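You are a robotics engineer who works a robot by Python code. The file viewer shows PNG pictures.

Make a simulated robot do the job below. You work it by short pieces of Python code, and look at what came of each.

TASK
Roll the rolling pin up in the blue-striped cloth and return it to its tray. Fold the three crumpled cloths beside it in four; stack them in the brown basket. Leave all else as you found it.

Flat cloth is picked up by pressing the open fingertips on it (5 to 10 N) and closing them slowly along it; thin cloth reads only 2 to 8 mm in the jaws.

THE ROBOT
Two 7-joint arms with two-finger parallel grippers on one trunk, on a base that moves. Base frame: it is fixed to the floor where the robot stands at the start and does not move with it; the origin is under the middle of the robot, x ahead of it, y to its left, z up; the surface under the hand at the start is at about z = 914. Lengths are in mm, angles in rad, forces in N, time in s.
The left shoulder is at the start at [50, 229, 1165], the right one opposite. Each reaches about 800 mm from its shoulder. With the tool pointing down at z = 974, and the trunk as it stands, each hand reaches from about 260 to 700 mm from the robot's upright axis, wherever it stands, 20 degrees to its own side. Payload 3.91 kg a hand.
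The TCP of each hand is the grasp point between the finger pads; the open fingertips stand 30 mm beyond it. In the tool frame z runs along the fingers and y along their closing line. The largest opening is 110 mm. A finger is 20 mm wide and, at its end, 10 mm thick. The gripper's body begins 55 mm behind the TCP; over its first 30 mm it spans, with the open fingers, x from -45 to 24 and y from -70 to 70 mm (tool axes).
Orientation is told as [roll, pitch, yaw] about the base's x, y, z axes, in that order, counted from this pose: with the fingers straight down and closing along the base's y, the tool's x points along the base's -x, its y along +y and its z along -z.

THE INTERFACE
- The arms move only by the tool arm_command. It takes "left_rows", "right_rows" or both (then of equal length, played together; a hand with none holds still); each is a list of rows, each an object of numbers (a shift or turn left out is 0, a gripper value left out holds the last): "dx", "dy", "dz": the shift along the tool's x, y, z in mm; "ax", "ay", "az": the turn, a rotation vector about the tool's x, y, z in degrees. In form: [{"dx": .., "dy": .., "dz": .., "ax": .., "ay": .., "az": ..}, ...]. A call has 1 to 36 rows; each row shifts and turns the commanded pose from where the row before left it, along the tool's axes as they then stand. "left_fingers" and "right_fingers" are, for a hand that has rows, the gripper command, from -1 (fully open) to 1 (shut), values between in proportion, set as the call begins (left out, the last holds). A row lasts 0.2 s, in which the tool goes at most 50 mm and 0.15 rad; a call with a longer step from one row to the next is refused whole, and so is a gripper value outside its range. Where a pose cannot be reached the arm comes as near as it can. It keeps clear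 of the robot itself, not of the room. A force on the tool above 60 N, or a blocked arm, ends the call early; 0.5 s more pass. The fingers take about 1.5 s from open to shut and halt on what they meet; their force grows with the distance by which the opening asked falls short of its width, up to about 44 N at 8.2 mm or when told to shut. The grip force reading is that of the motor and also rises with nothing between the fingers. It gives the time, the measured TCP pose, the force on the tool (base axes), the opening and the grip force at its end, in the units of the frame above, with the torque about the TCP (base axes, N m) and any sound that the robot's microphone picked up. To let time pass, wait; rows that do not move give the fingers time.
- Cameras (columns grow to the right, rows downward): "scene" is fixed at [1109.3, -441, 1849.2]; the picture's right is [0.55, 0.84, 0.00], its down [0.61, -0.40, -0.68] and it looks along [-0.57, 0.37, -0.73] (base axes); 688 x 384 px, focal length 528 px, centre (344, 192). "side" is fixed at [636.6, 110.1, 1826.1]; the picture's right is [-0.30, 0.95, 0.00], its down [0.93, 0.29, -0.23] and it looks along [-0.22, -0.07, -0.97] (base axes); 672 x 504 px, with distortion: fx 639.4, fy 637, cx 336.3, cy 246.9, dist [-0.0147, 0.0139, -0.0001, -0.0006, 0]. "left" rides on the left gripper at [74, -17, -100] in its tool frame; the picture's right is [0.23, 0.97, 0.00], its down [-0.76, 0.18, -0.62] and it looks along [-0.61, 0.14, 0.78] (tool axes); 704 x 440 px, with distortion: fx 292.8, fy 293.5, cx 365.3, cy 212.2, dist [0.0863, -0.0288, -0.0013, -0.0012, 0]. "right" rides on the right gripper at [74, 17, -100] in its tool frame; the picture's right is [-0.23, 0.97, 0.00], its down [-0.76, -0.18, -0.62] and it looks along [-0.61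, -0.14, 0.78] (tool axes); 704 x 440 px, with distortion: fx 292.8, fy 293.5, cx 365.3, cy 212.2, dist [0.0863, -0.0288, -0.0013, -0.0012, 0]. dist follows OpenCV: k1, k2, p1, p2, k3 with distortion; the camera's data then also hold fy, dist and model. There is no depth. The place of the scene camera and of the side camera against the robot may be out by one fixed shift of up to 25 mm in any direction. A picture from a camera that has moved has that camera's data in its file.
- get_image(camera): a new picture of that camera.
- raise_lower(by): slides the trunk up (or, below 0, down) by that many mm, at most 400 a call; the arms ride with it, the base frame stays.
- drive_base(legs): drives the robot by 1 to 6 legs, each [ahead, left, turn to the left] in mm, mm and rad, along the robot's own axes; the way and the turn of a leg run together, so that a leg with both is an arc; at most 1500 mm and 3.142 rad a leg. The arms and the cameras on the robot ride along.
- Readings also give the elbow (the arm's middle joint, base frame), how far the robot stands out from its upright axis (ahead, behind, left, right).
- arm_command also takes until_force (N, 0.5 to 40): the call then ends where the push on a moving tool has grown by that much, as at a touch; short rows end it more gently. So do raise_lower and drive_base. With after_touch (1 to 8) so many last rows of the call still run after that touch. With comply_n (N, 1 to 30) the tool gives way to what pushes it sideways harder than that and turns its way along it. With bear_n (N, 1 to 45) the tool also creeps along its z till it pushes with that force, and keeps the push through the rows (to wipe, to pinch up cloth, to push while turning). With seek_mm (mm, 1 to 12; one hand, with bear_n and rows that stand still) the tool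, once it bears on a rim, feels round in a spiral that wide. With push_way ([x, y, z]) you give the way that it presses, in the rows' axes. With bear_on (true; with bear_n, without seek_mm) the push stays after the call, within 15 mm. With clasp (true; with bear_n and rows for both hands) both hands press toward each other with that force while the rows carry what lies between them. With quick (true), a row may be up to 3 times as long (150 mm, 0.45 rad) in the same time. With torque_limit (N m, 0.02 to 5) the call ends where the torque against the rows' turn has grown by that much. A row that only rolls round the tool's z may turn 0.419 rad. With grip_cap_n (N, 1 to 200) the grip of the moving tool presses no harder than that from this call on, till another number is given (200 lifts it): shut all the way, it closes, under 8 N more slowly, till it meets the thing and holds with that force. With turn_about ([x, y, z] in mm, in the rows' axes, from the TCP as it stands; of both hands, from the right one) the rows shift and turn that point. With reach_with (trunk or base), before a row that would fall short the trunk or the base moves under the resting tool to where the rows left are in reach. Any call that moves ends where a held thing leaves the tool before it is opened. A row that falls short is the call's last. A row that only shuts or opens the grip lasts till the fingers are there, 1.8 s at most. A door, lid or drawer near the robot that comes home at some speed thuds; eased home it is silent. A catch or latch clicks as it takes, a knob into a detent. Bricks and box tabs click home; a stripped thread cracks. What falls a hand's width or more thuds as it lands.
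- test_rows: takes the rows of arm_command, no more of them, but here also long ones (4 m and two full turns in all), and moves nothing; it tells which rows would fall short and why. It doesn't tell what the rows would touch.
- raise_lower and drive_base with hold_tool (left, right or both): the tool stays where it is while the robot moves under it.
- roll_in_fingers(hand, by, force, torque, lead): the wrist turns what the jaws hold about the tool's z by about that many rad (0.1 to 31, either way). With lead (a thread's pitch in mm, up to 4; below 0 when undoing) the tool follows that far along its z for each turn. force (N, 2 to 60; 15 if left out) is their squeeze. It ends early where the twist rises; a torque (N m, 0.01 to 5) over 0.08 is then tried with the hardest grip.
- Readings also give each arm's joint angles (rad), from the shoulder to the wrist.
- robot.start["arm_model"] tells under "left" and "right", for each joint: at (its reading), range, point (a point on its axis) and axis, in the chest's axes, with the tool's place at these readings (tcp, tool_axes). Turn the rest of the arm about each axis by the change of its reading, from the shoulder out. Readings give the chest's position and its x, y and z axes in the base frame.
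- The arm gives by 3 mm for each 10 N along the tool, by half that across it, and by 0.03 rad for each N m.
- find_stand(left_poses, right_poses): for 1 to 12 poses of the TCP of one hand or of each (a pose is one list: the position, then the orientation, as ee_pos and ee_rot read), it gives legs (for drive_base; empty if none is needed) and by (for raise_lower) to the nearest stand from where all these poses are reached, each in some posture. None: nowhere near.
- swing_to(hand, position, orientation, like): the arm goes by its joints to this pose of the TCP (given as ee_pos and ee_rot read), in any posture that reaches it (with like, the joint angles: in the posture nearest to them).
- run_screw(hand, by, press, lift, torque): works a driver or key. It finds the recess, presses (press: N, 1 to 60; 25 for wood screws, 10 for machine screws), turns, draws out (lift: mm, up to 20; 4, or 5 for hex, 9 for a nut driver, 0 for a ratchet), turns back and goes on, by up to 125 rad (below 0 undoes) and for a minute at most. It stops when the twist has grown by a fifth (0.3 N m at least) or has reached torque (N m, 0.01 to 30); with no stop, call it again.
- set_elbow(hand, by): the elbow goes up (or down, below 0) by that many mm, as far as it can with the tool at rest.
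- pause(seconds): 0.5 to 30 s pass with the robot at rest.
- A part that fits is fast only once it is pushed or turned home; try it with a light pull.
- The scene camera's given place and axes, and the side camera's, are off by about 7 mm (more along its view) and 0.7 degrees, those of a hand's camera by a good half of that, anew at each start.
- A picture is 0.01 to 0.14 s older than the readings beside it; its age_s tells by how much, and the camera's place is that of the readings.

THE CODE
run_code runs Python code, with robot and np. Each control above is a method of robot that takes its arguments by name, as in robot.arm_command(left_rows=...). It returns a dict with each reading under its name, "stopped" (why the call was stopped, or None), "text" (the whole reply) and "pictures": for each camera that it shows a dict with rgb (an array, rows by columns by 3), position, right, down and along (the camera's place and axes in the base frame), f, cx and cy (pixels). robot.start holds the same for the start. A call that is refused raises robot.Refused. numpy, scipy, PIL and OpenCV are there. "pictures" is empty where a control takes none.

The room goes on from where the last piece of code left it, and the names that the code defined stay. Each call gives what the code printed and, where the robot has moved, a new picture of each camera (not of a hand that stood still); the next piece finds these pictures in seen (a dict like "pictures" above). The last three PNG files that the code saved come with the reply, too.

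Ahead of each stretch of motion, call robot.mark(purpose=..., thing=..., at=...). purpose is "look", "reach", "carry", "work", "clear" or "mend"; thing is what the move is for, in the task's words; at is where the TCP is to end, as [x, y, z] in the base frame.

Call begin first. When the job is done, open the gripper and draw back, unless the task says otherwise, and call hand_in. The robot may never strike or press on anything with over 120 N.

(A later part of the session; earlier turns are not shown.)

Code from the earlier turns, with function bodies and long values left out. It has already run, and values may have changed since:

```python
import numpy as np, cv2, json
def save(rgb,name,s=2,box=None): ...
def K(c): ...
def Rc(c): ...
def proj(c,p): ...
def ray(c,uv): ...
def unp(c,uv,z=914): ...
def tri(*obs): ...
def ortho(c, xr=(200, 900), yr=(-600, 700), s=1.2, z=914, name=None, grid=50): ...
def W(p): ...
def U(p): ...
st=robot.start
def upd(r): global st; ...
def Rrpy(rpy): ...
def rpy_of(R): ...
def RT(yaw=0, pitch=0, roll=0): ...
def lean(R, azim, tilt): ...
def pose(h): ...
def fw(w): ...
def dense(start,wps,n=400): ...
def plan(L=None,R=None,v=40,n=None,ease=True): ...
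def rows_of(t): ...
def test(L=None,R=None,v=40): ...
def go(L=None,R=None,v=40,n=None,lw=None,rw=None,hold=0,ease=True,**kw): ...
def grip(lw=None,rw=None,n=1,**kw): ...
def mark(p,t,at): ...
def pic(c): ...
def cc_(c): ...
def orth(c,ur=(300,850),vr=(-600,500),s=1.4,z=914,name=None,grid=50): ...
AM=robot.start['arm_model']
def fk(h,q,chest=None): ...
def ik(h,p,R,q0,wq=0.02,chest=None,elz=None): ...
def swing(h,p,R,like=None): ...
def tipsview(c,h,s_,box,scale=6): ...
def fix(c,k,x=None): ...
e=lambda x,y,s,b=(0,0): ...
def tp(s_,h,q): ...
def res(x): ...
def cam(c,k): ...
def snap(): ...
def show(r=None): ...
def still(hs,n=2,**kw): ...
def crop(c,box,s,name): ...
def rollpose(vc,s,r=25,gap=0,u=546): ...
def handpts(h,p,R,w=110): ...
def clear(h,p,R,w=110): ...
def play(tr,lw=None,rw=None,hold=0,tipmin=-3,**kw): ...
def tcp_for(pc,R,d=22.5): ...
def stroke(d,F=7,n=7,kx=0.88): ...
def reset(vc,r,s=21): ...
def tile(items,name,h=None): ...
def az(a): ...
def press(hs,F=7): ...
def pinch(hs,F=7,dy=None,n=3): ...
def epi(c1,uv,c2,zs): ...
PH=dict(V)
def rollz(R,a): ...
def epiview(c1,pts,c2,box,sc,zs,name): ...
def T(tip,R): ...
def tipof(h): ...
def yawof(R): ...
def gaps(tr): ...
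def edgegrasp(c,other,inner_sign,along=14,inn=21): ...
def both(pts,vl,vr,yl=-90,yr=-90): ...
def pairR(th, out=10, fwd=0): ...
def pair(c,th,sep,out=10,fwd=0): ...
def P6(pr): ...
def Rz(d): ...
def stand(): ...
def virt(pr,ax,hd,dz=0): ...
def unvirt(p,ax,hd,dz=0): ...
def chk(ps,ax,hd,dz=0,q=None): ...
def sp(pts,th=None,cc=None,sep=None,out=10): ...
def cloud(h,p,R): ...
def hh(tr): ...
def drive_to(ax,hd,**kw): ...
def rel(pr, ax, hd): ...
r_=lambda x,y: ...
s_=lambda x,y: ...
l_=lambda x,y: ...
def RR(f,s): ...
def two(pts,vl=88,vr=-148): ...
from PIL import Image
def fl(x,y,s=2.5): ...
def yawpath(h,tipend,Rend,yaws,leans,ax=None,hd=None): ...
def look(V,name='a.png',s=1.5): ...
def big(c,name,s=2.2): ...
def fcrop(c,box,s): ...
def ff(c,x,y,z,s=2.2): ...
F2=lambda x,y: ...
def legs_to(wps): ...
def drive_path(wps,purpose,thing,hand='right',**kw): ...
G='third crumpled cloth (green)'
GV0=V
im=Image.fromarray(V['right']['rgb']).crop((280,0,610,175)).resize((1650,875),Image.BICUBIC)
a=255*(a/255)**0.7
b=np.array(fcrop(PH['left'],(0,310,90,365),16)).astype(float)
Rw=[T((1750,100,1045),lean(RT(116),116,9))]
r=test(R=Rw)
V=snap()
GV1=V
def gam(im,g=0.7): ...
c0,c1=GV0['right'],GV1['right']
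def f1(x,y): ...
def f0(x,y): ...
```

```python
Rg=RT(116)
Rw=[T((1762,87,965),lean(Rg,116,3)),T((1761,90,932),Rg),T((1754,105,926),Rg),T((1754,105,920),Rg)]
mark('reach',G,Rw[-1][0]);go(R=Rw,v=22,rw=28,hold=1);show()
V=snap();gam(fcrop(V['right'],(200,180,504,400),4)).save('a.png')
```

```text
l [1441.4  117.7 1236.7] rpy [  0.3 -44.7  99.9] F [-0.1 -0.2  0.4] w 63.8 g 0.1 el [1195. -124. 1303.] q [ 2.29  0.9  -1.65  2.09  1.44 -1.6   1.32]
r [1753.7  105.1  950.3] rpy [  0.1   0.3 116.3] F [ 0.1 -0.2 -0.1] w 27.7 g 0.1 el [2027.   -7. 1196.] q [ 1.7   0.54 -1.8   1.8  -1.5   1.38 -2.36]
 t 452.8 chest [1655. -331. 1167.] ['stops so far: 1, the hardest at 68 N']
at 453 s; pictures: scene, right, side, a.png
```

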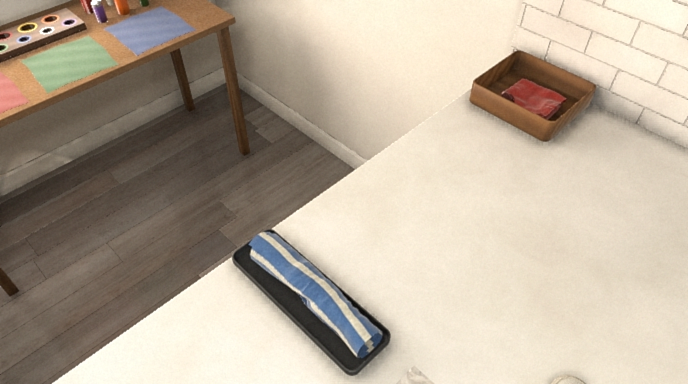

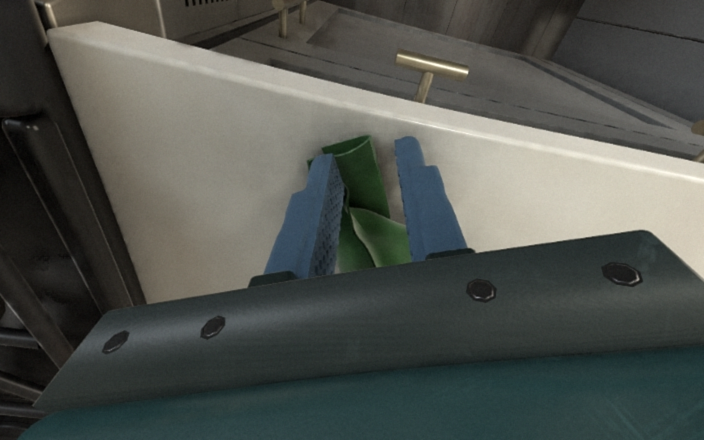

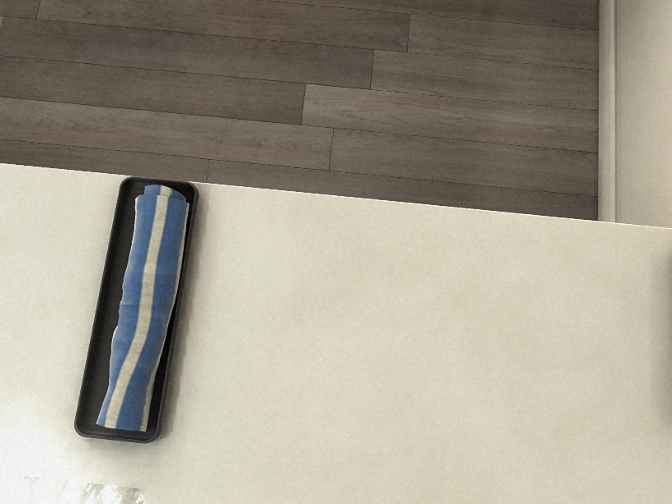

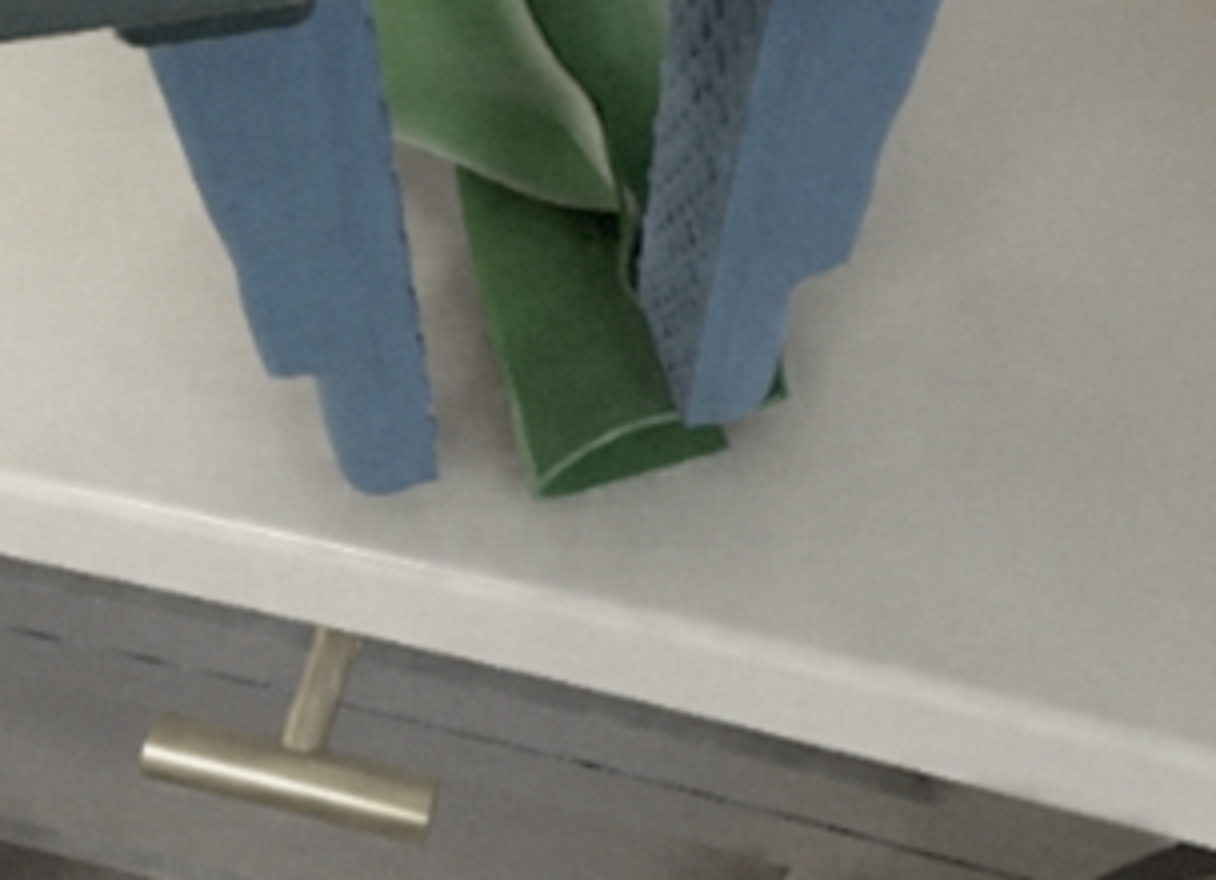

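```python
mark('work',G,pose('right')[0])
pinch(['right'],7)
Rw=[T((1745,112,985),Rg)]
mark('carry',G,Rw[-1][0]);go(R=Rw,v=25);show()
V=snap();gam(fcrop(V['right'],(150,160,554,440),3.5)).save('a.png')
```

```text
l [1441.4  117.2 1236.8] rpy [  0.3 -44.8 100. ] F [-0.3  0.1  0.4] w 63.8 g 0.0 el [1195. -124. 1303.] q [ 2.29  0.9  -1.65  2.09  1.44 -1.6   1.32]
r [1753.4  105.2  946. ] rpy [ -0.1   0.1 116.3] F [ 0.7 -1.5  7.3] w 27.7 g 0.3 el [2026.   -7. 1193.] q [ 1.69  0.54 -1.81  1.8  -1.52  1.38 -2.35]
 t 454.3 chest [1655. -332. 1167.] ['stops so far: 1, the hardest at 68 N']
l [1441.3  117.4 1236.8] rpy [  0.3 -44.8 100. ] F [-0.2 -0.1  0.2] w 63.8 g 0.0 el [1195. -124. 1303.] q [ 2.29  0.9  -1.65  2.09  1.44 -1.6   1.32]
r [1753.6  105.3  946. ] rpy [  0.   -0.2 116. ] F [1.  1.1 6.1] w 0.0 g 25.0 el [2027.   -7. 1193.] q [ 1.68  0.55 -1.81  1.81 -1.52  1.37 -2.35]
 t 456.9 chest [1655. -331. 1167.] ['stops so far: 1, the hardest at 68 N']
l [1441.5  117.6 1236.8] rpy [  0.3 -44.7  99.9] F [-0.1 -0.2  0.4] w 63.8 g 0.1 el [1195. -124. 1303.] q [ 2.29  0.9  -1.65  2.09  1.44 -1.6   1.32]
r [1744.6  111.  1011.7] rpy [  0.2   0.1 116. ] F [ 0.2 -0.1 -0.3] w 0.0 g 25.2 el [2020.   -8. 1221.] q [ 1.78  0.52 -1.72  1.77 -1.4   1.49 -2.37]
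 t 458.3 chest [1655. -331. 1167.] ['stops so far: 1, the hardest at 68 N']
at 458 s; pictures: scene, right, side, a.png
```

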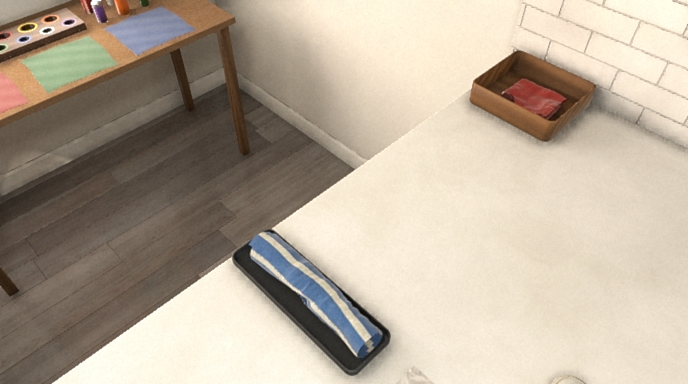

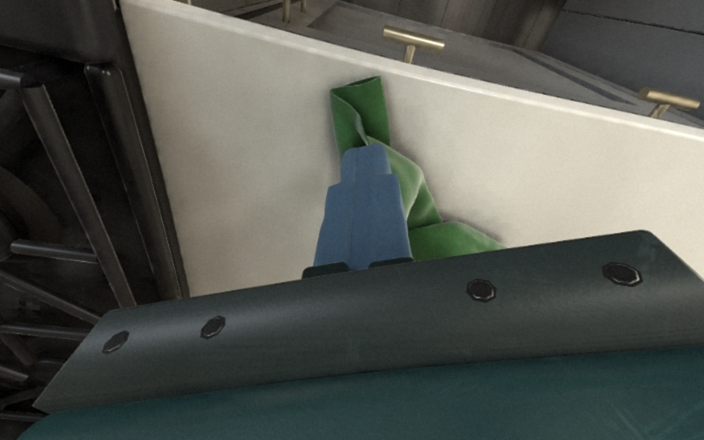

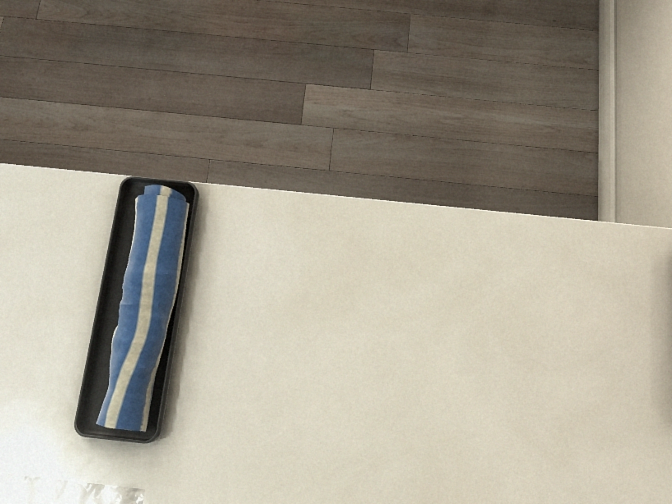

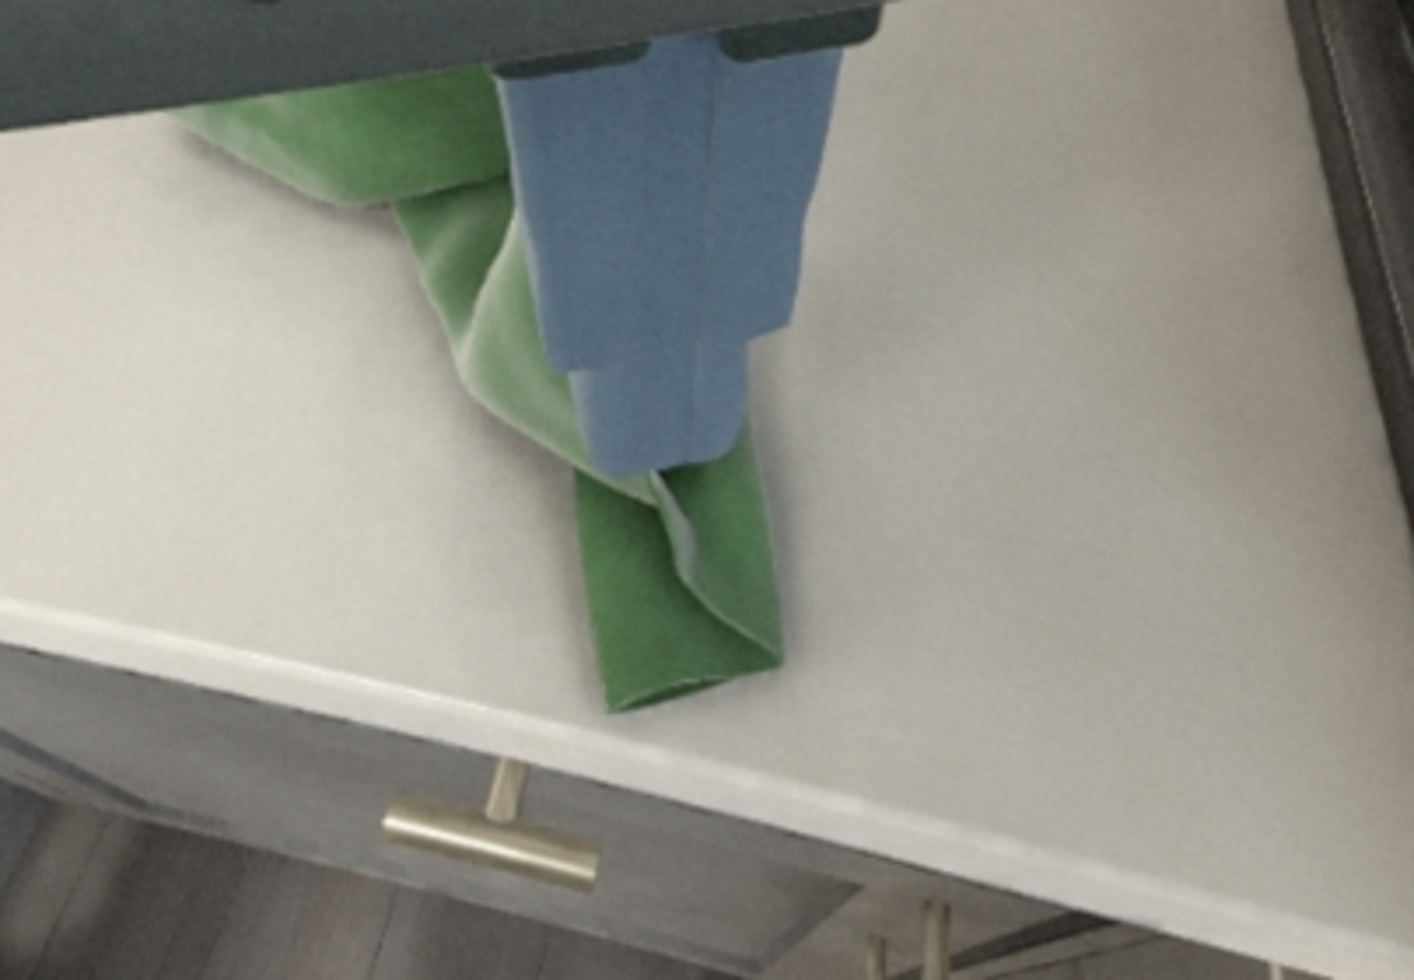

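```python
show()
V=snap();c2=V['right']
def f2(x,y): return (703-(x/3.5-.5+150),439-(y/3.5-.5+160))
print(unp(c2,[f2(608,712),f2(782,662),f2(575,470),f2(748,410)],916).round(1))
gam(ortho(c2,(1680,1820),(60,200),6,916,grid=10)).save('a.png')
```

```text
l [1441.5  117.6 1236.8] rpy [  0.3 -44.7  99.9] F [-0.1 -0.2  0.4] w 63.8 g 0.1 el [1195. -124. 1303.] q [ 2.29  0.9  -1.65  2.09  1.44 -1.6   1.32]
r [1744.6  111.  1011.7] rpy [  0.2   0.1 116. ] F [ 0.2 -0.1 -0.3] w 0.0 g 25.2 el [2020.   -8. 1221.] q [ 1.78  0.52 -1.72  1.77 -1.4   1.49 -2.37]
 t 458.3 chest [1655. -331. 1167.] ['stops so far: 1, the hardest at 68 N']
[[1742.1   88.2  916. ]
 [1769.7  103.   916. ]
 [1724.3  129.1  916. ]
 [1755.5  150.1  916. ]]
at 458 s; pictures: a.png
```

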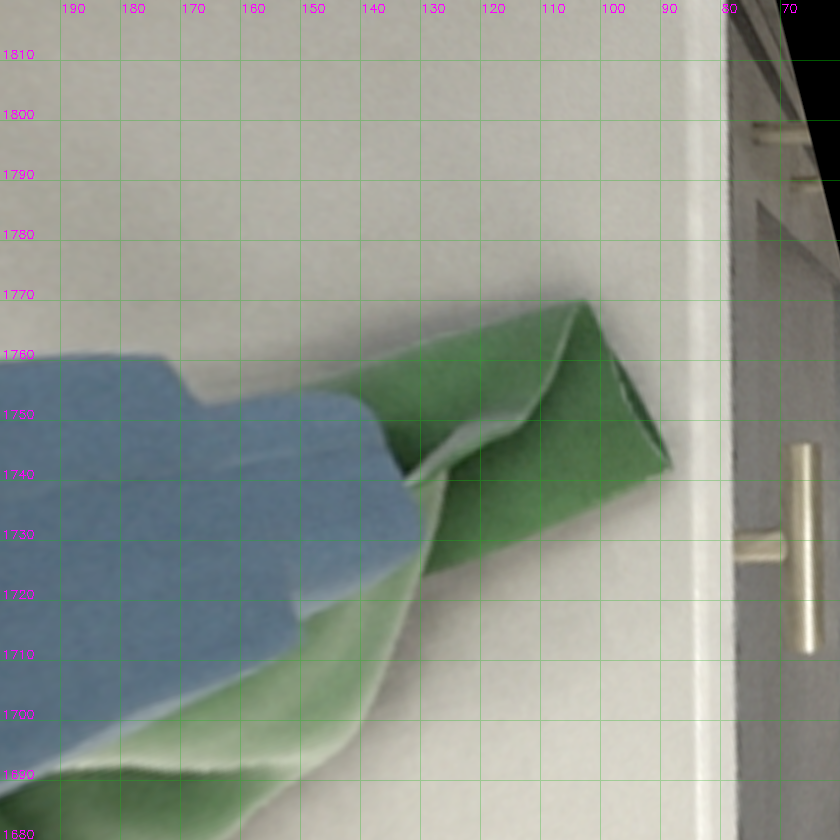

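```python
Rg=RT(114)
Rw=[T((1749,110,955),Rg),T((1749.5,109.5,919),Rg)]
mark('mend',G,Rw[-1][0]);go(R=Rw,n=6,rw=48);show()
pinch(['right'],6)
if st['right_width']>1:
    Rw=[T((1742,116,990),Rg)]
    mark('carry',G,Rw[-1][0]);go(R=Rw,v=25);show()
V=snap();gam(fcrop(V['right'],(150,160,554,440),3.5)).save('a.png')
```

```text
l [1441.3  117.8 1236.6] rpy [  0.3 -44.7 100. ] F [-0.1 -0.1  0.3] w 63.8 g 0.1 el [1195. -124. 1303.] q [ 2.29  0.9  -1.65  2.09  1.44 -1.6   1.32]
r [1750.1  110.3  948.7] rpy [  0.1   0.1 114.4] F [ 0.  -0.5 -0.4] w 48.0 g 0.1 el [2022.   -5. 1194.] q [ 1.69  0.53 -1.8   1.78 -1.5   1.38 -2.33]
 t 459.8 chest [1655. -331. 1167.] ['stops so far: 1, the hardest at 68 N']
l [1441.6  117.1 1237.1] rpy [  0.3 -44.8  99.9] F [-0.  -0.2  0.4] w 63.8 g 0.0 el [1195. -124. 1303.] q [ 2.29  0.9  -1.65  2.09  1.44 -1.6   1.32]
r [1750.4  110.3  942.7] rpy [  0.    0.  114.4] F [ 1.9 -1.   6.8] w 48.0 g 0.1 el [2022.   -5. 1191.] q [ 1.68  0.53 -1.81  1.78 -1.52  1.37 -2.33]
 t 461.1 chest [1655. -332. 1167.] ['stops so far: 1, the hardest at 68 N']
l [1441.2  117.1 1236.9] rpy [  0.3 -44.8 100. ] F [ 0.1 -0.1  0.2] w 63.8 g 0.0 el [1195. -124. 1303.] q [ 2.29  0.9  -1.65  2.09  1.44 -1.6   1.32]
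r [1749.   109.4  942.9] rpy [  0.1  -0.3 114.4] F [-0.7 -1.4  7.5] w 3.5 g 22.5 el [2022.   -4. 1191.] q [ 1.67  0.53 -1.81  1.78 -1.52  1.37 -2.32]
 t 464.5 chest [1654. -332. 1166.] ['stops so far: 1, the hardest at 68 N']
l [1441.4  117.7 1236.7] rpy [  0.3 -44.7  99.9] F [-0.1 -0.2  0.3] w 63.8 g 0.1 el [1195. -124. 1303.] q [ 2.29  0.9  -1.65  2.09  1.44 -1.6   1.32]
r [1742.8  116.8 1016. ] rpy [ -0.1   0.5 113.8] F [ 0.  -0.3 -0.4] w 3.5 g 21.9 el [2015.   -5. 1223.] q [ 1.78  0.5  -1.71  1.73 -1.39  1.51 -2.35]
 t 466.1 chest [1654. -331. 1166.] ['stops so far: 1, the hardest at 68 N']
at 466 s; pictures: scene, right, side, a.png
```

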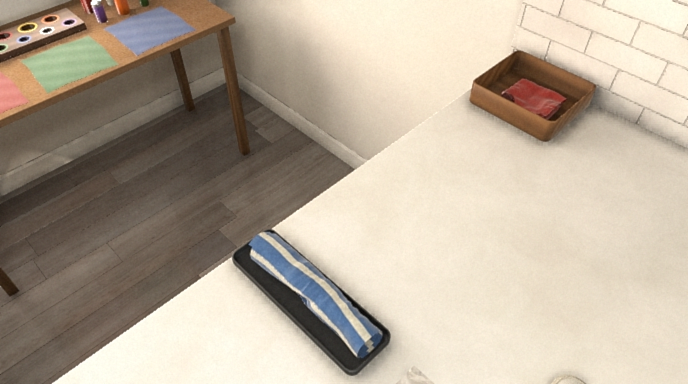

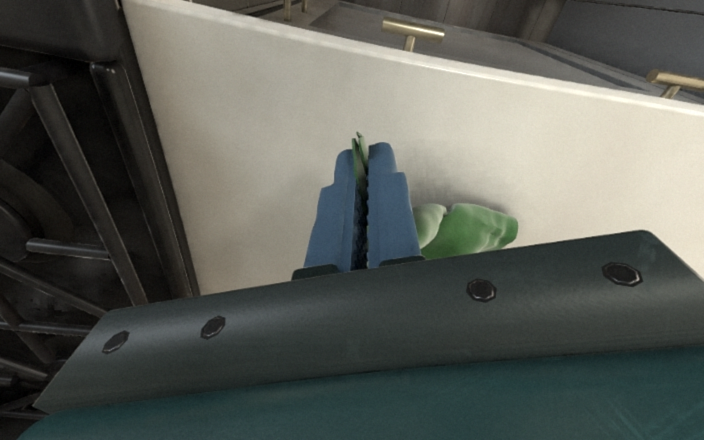

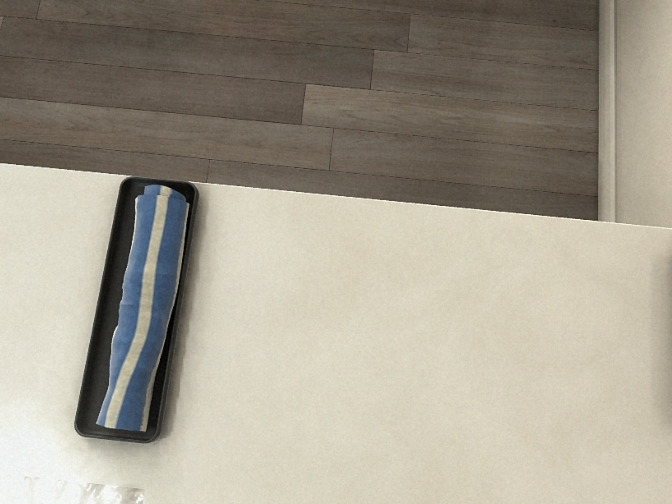

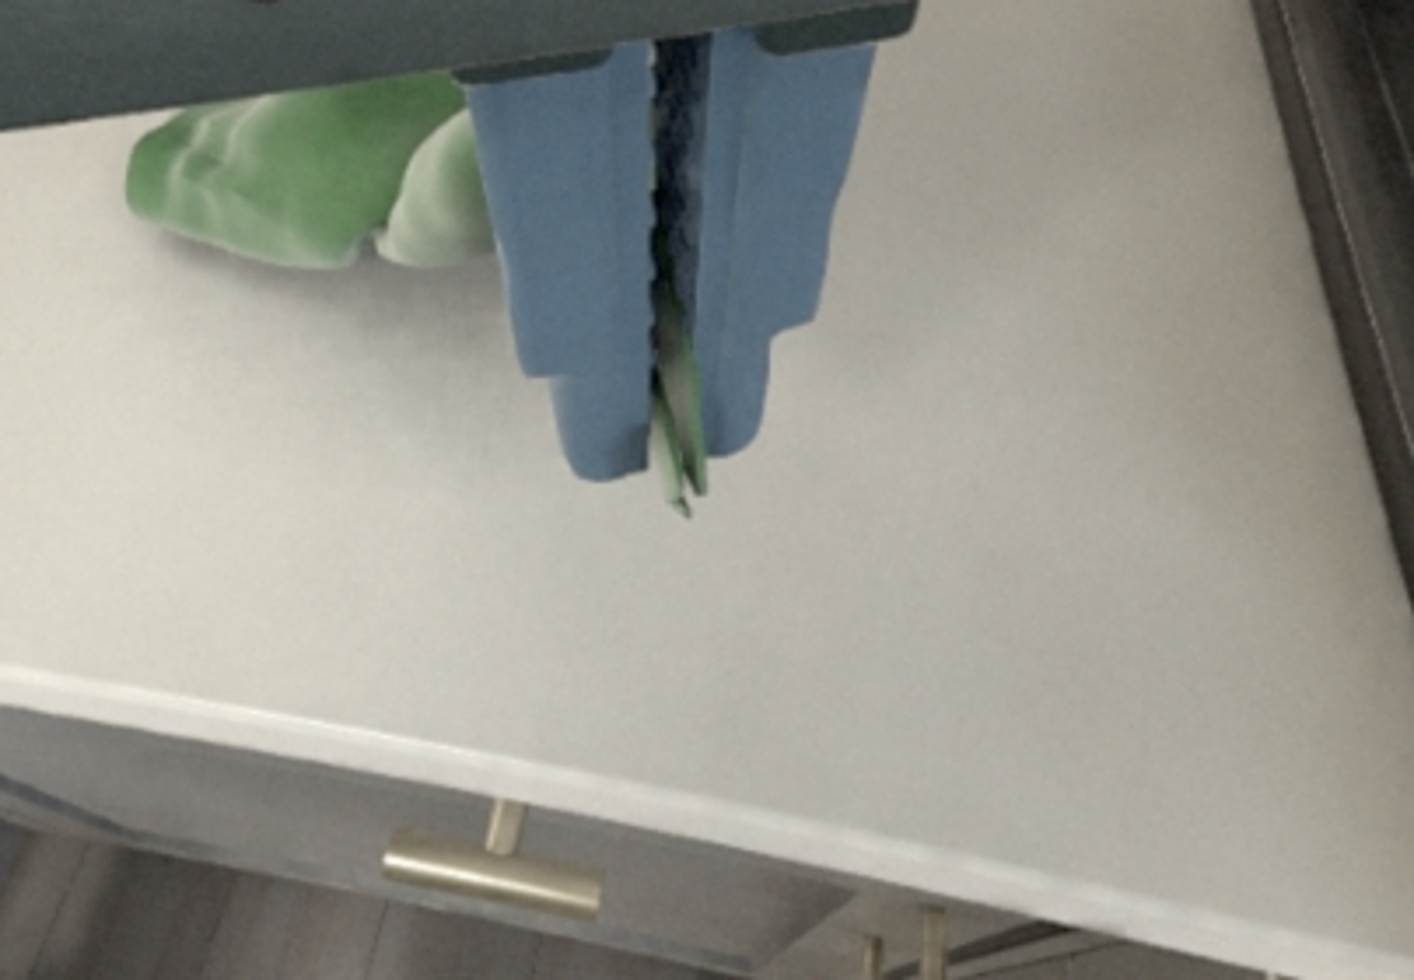

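```python
def iktrace(tr,step=3):
    q={h:st[h+'_joint angles'] for h in tr}
    n=len(next(iter(tr.values())))
    for i in list(range(0,n,step))+[n-1]:
        s=f'{i}'
        for h in tr:
            qq,e1,e2,el=ik(h,*tr[h][i],q[h]);q[h]=qq;s+=f' | {qq} {e1} {e2} el{el} p{tr[h][i][0].round()}'
        print(s)
Rw=[T((1715,160,1120),RT(100)),T((1715,160,1250),lean(RT(40),90,14)),T((1745,145,1345),lean(RT(-50),90,38))]
tr=plan(R=Rw,v=40);iktrace(tr);test(R=Rw);
```

```text
0 | [ 1.78  0.5  -1.71  1.73 -1.39  1.51 -2.35] 0.0 0.0 el[2015.   -6. 1223.] p[1743.  117. 1016.]
3 | [ 1.9   0.38 -1.64  1.48 -1.27  1.66 -2.31] 0.0 0.0 el[1979.   -2. 1262.] p[1722.  150. 1105.]
6 | [ 2.03  0.32 -1.6   1.32 -1.2   1.75 -2.11] 0.0 0.0 el[1960.  -11. 1299.] p[1715.  160. 1180.]
9 | [ 2.13  0.31 -1.6   1.29 -1.18  1.76 -1.78] 0.0 0.0 el[1959.  -26. 1326.] p[1715.  158. 1228.]
12 | [ 2.22  0.3  -1.62  1.27 -1.18  1.76 -1.44] 0.0 0.0 el[1955.  -40. 1349.] p[1715.  154. 1264.]
15 | [ 2.29  0.3  -1.63  1.27 -1.17  1.73 -1.11] 0.0 0.0 el[1957.  -54. 1365.] p[1715.  151. 1292.]
18 | [ 2.36  0.34 -1.64  1.31 -1.17  1.67 -0.77] 0.0 0.0 el[1968.  -69. 1377.] p[1719.  146. 1318.]
21 | [ 2.43  0.38 -1.66  1.36 -1.19  1.62 -0.42] 0.0 0.0 el[1979.  -86. 1388.] p[1726.  141. 1341.]
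24 | [ 2.5   0.41 -1.7   1.42 -1.22  1.58 -0.06] 0.0 0.0 el[1987. -104. 1399.] p[1734.  134. 1358.]
27 | [ 2.57  0.42 -1.74  1.48 -1.26  1.57  0.29] 0.0 0.0 el[1992. -120. 1409.] p[1744.  127. 1368.]
28 | [ 2.57  0.42 -1.75  1.48 -1.26  1.57  0.33] 0.0 0.0 el[1993. -122. 1410.] p[1745.  127. 1369.]
every row is in reach
at 466 s; pictures: scene, side
```

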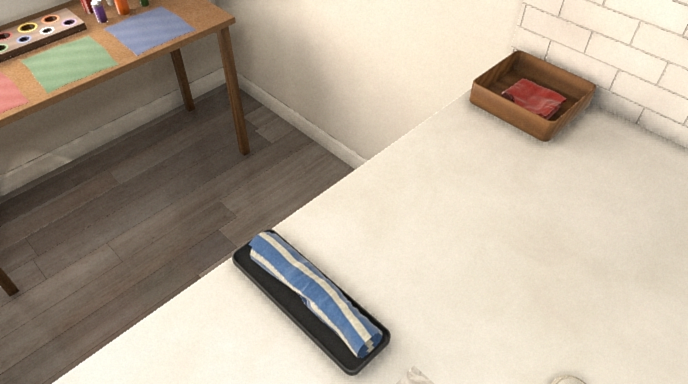

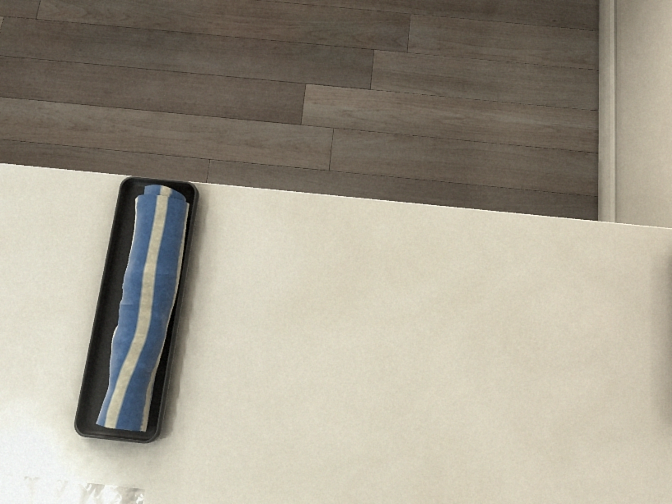

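```python
mark('carry',G,Rw[-1][0]);play(tr);show();print(st['stands out'])
V=snap();GH=V
gam(Image.fromarray(V['right']['rgb']).resize((1408,880),Image.LANCZOS)).save('a.png')
```

```text
l [1441.5  117.7 1236.7] rpy [  0.3 -44.7  99.9] F [-0.  -0.2  0.2] w 63.8 g 0.1 el [1195. -124. 1303.] q [ 2.29  0.9  -1.65  2.09  1.44 -1.6   1.32]
r [1745.5  125.8 1368.7] rpy [ 26.9  28.2 -43. ] F [-0.  -0.2 -0.5] w 3.5 g 21.8 el [1993. -126. 1412.] q [ 2.59  0.42 -1.77  1.49 -1.25  1.55  0.33]
 t 472.1 chest [1654. -331. 1166.] ['stops so far: 1, the hardest at 68 N']
[480.0, 300.0, 520.0, 410.0]
at 473 s; pictures: scene, right, side, a.png
```

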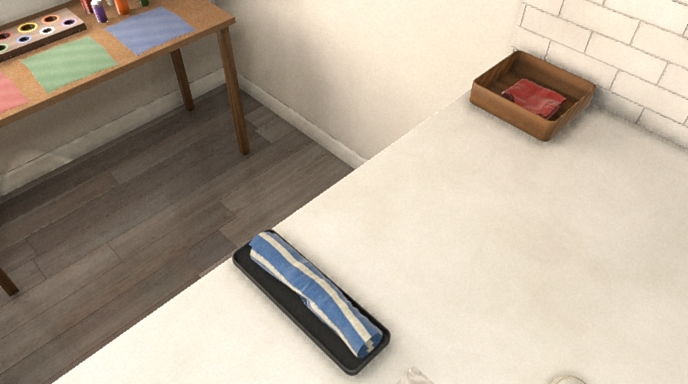

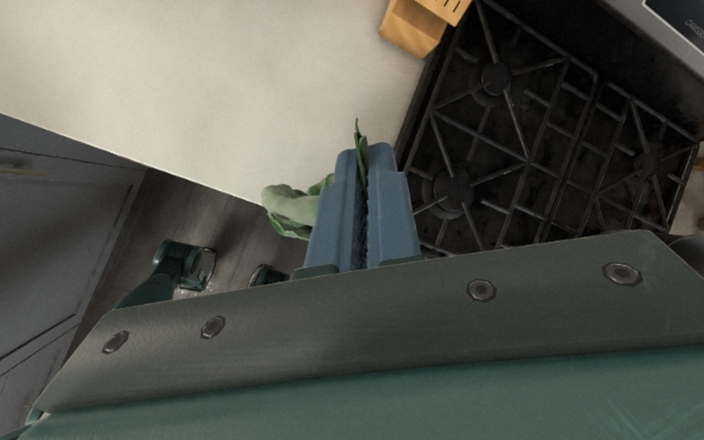

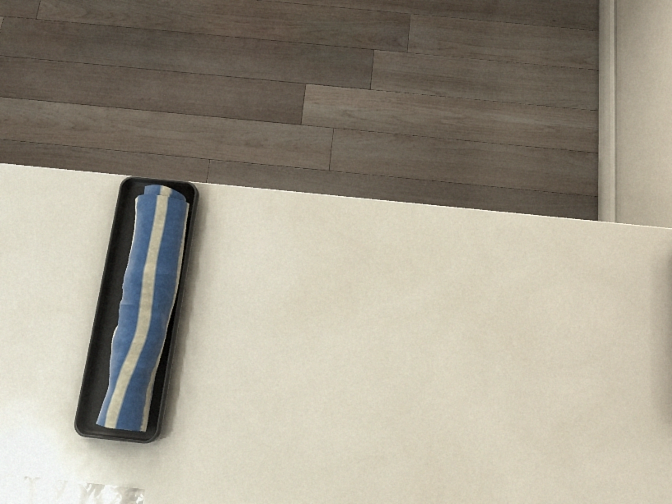

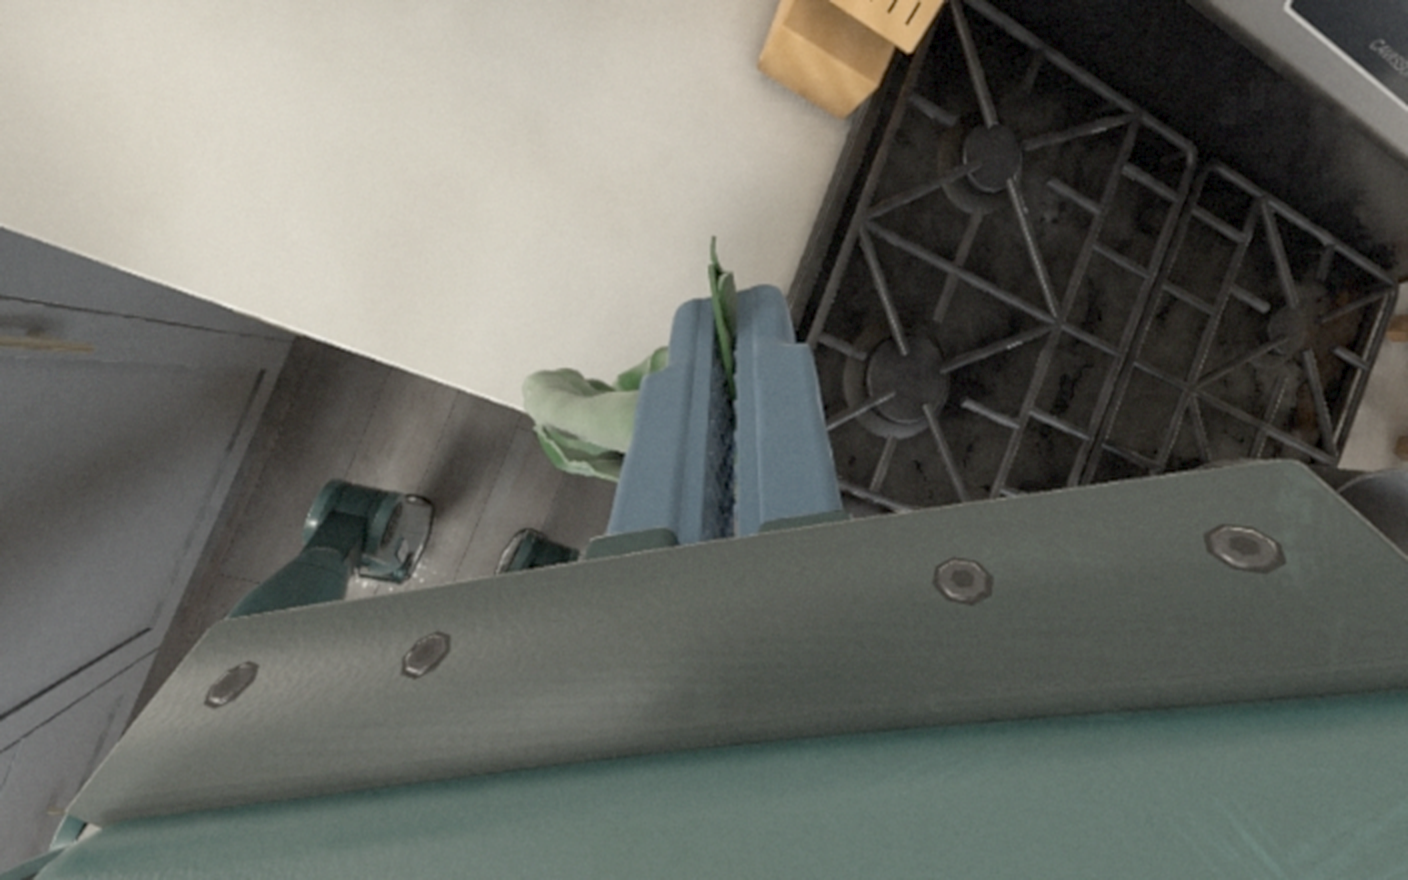

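```python
drive_path([((1700,-600),90),((1820,-900),0),((1870,-1300),-90),((1870,-1710),-90),((1350,-2230),-180),((400,-2230),-180)],'carry',G);show();print(stand())
V=snap()
```

```text
[[-268.69, -45.43, -0.0], [-141.37, -329.87, -1.57], [353.43, -274.89, -1.57], [410.0, -0.0, 0.0], [816.81, -0.0, -1.57], [950.0, -0.0, 0.0]]
l [  -28.2 -2388.4  1236.7] rpy [   0.3  -44.7 -171. ] F [ 0.2 -0.2  0.4] w 63.8 g 0.1 el [  209. -2639.  1303.] q [ 2.29  0.9  -1.65  2.09  1.44 -1.6   1.32]
r [  -31.4 -2084.8  1369. ] rpy [26.9 28.2 46.1] F [ 0.1  0.4 -0.5] w 3.6 g 22.1 el [  224. -1842.  1412.] q [ 2.59  0.42 -1.77  1.49 -1.25  1.55  0.33]
 t 493.4 chest [  424. -2183.  1167.] ['stops so far: 1, the hardest at 68 N', 'cut short: leg 2, 3, 5']
(array([  424.27818187, -2182.76182035,     0.        ]), np.float64(179.09445055021683))
at 495 s; pictures: scene, right, left, side
```

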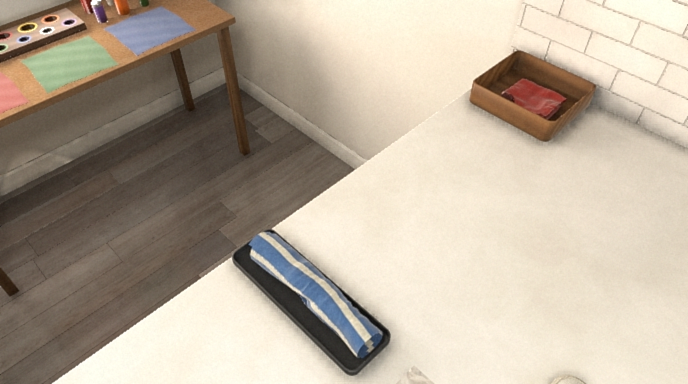

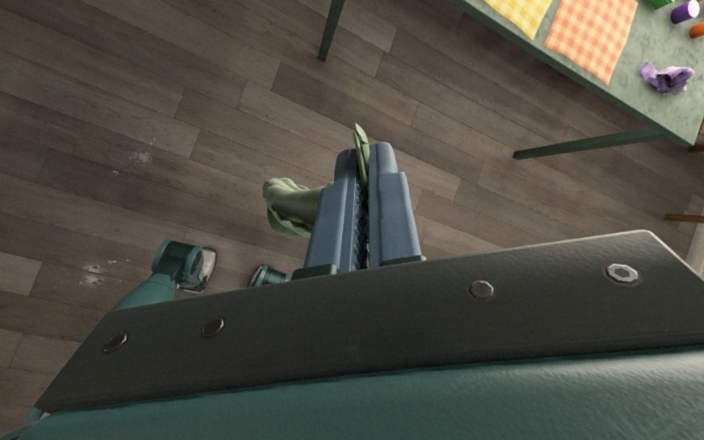

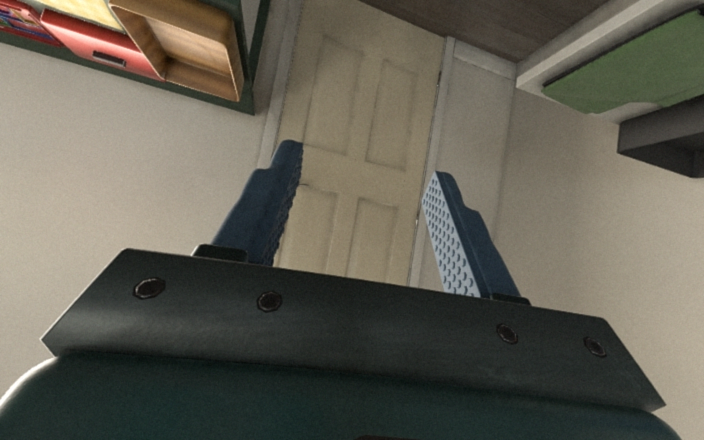

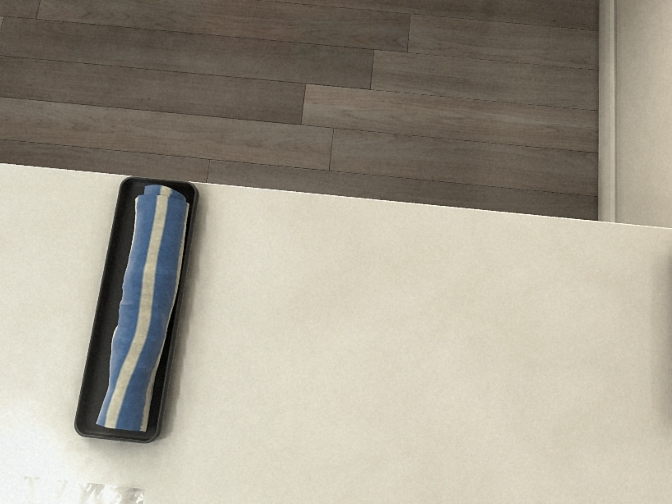

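```python
drive_path([((-130,-1680),90),((-130,-420),90)],'carry',G);print(stand(),st['stopped'],st['right_width'])
if st['stopped'] is None:
    drive_path([((78,-2),0)],'carry',G)
show();print(stand())
V=snap();GH=V
tile([(V['scene'],(230,0,530,300),3),(V['side'],(130,100,430,400),3)],'a.png')
```

```text
[[828.07, 46.92, -1.55], [1260.0, 0.0, 0.0]]
(array([-223.14541708, -434.93660783,    0.        ]), np.float64(93.88995827954574)) None 3.6
[[585.26, 84.68, -1.64]]
l [ 517.   226.  1236.5] rpy [  0.3 -44.7  11.2] F [0.  0.  0.1] w 63.8 g 0.1 el [ 269.  468. 1303.] q [ 2.29  0.9  -1.65  2.09  1.44 -1.6   1.32]
r [ 531.8  -77.4 1368.6] rpy [  26.9   28.2 -131.6] F [-0.3 -0.  -0.4] w 3.6 g 22.6 el [ 286. -330. 1412.] q [ 2.59  0.42 -1.77  1.49 -1.25  1.55  0.33]
 t 511.4 chest [  72.    3. 1167.] ['stops so far: 1, the hardest at 68 N', 'cut short: leg 1']
(array([72.42443407,  3.18611822,  0.        ]), np.float64(1.3272972516510604))
at 513 s; pictures: scene, right, left, side, a.png
```

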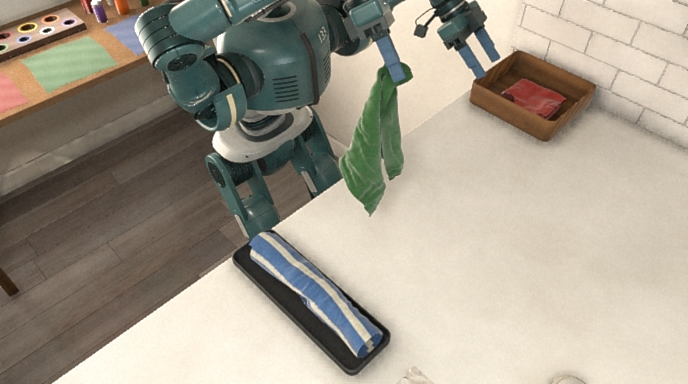

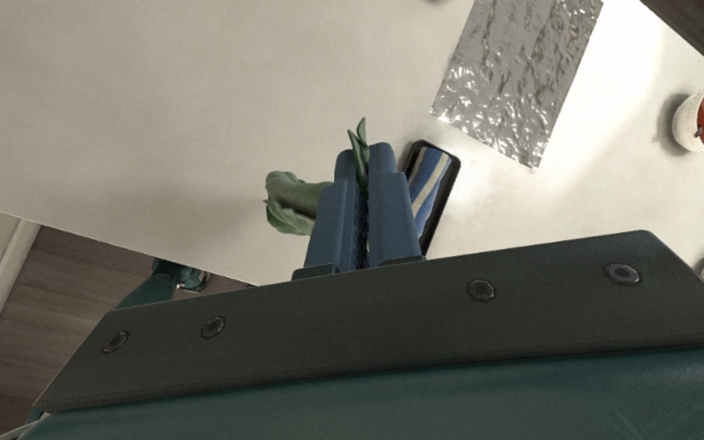

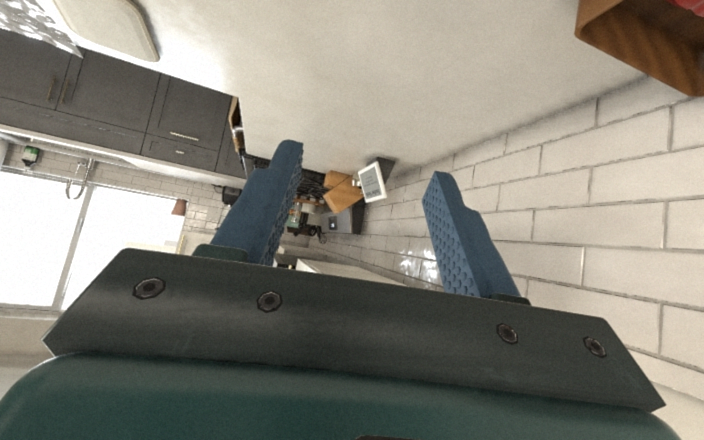

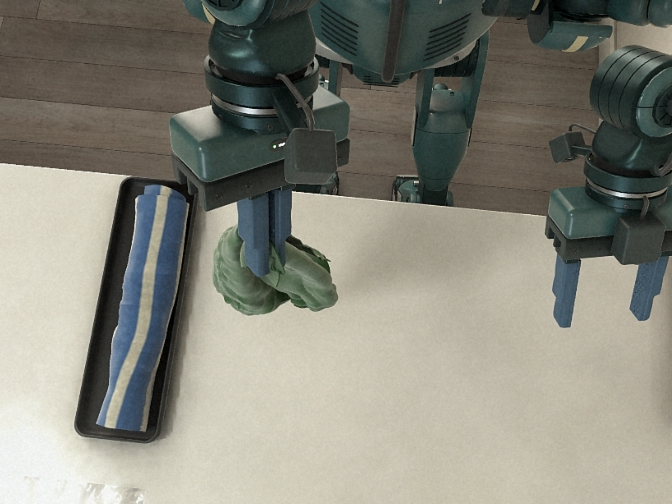

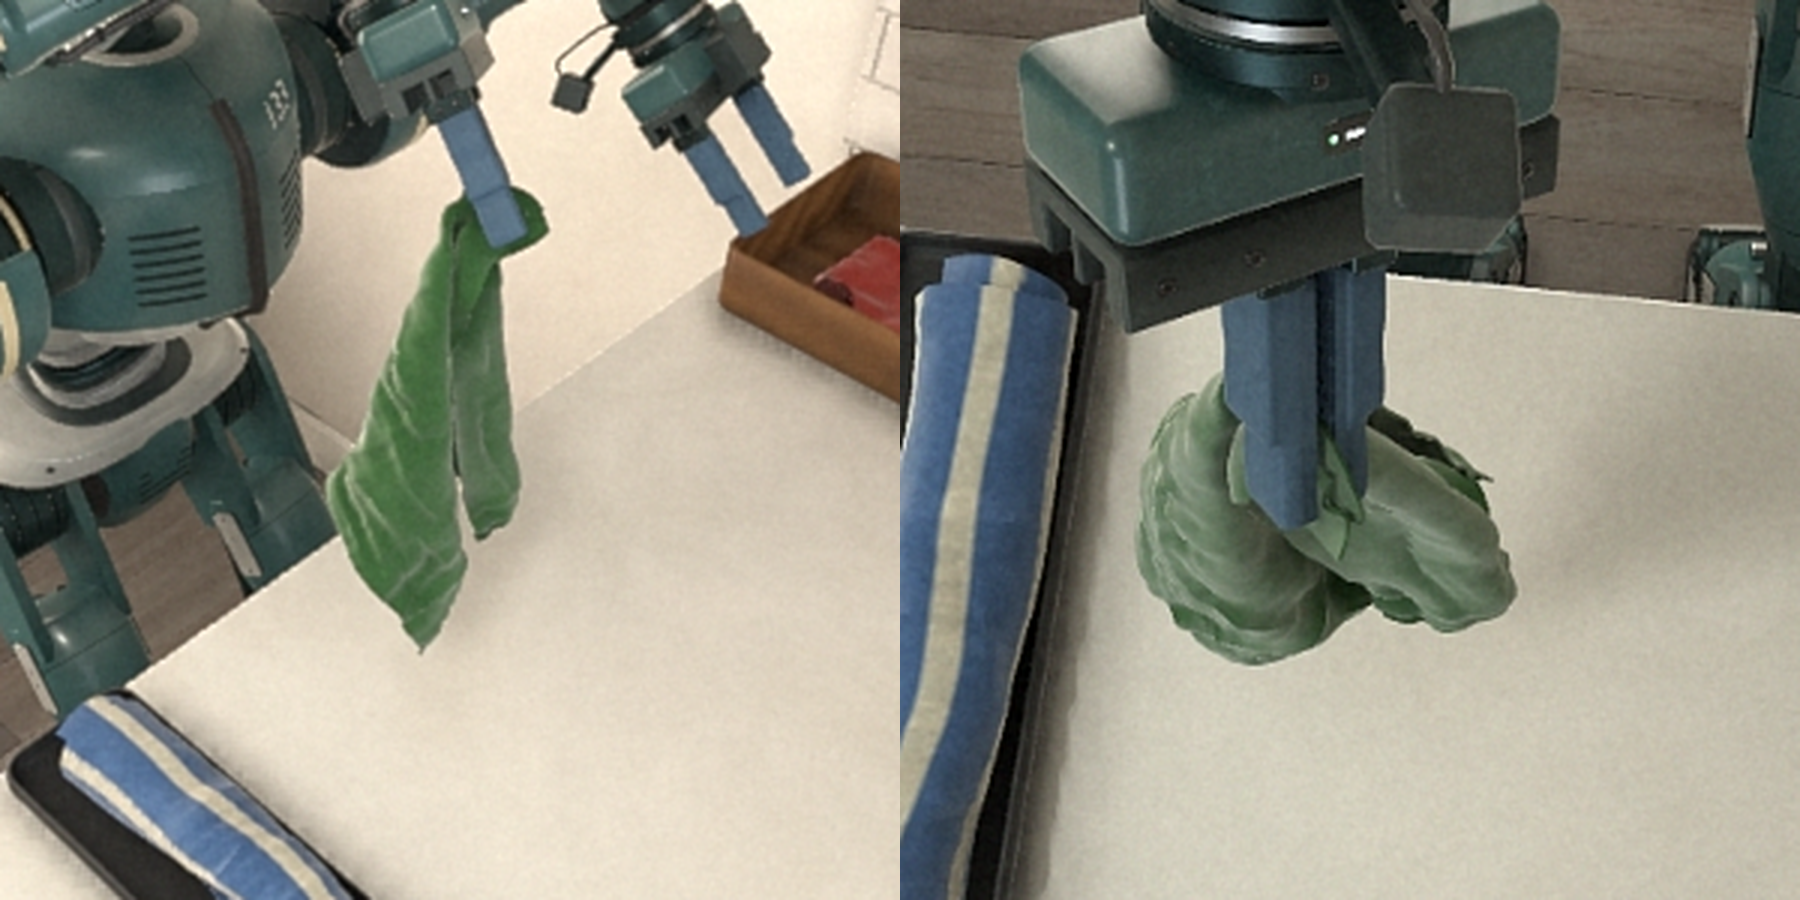

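```python
def marked(c,pts,box,s,g=0.8):
    im=np.array(gam(Image.fromarray(c['rgb']).crop(box).resize((int((box[2]-box[0])*s),int((box[3]-box[1])*s)),Image.BICUBIC),g))
    for p in pts:
        uv=proj(c,p)[0];cv2.drawMarker(im,(int((uv[0]+.5-box[0])*s),int((uv[1]+.5-box[1])*s)),(255,0,0),cv2.MARKER_CROSS,10,1)
    return im
def tips2(h):
    p,R=pose(h);w=st[h+'_width'];return [p+R[:,2]*30+R[:,1]*s*(w/2+5) for s in(1,-1)]
a=marked(V['scene'],tips2('left')+tips2('right'),(325,45,425,225),6)
b=marked(V['side'],tips2('left')+tips2('right'),(200,180,360,360),6)
Image.fromarray(np.hstack([a,b])).save('a.png')
a=marked(V['side'],tips2('left'),(530,250,672,350),6);b=marked(V['scene'],tips2('left'),(440,0,540,100),6)
Image.fromarray(np.hstack([a,b])).save('b.png')
gam(Image.fromarray(V['right']['rgb']).crop((240,100,420,260)).resize((1080,960),Image.BICUBIC)).save('c.png')
```

```text
at 513 s; pictures: a.png, b.png, c.png
```

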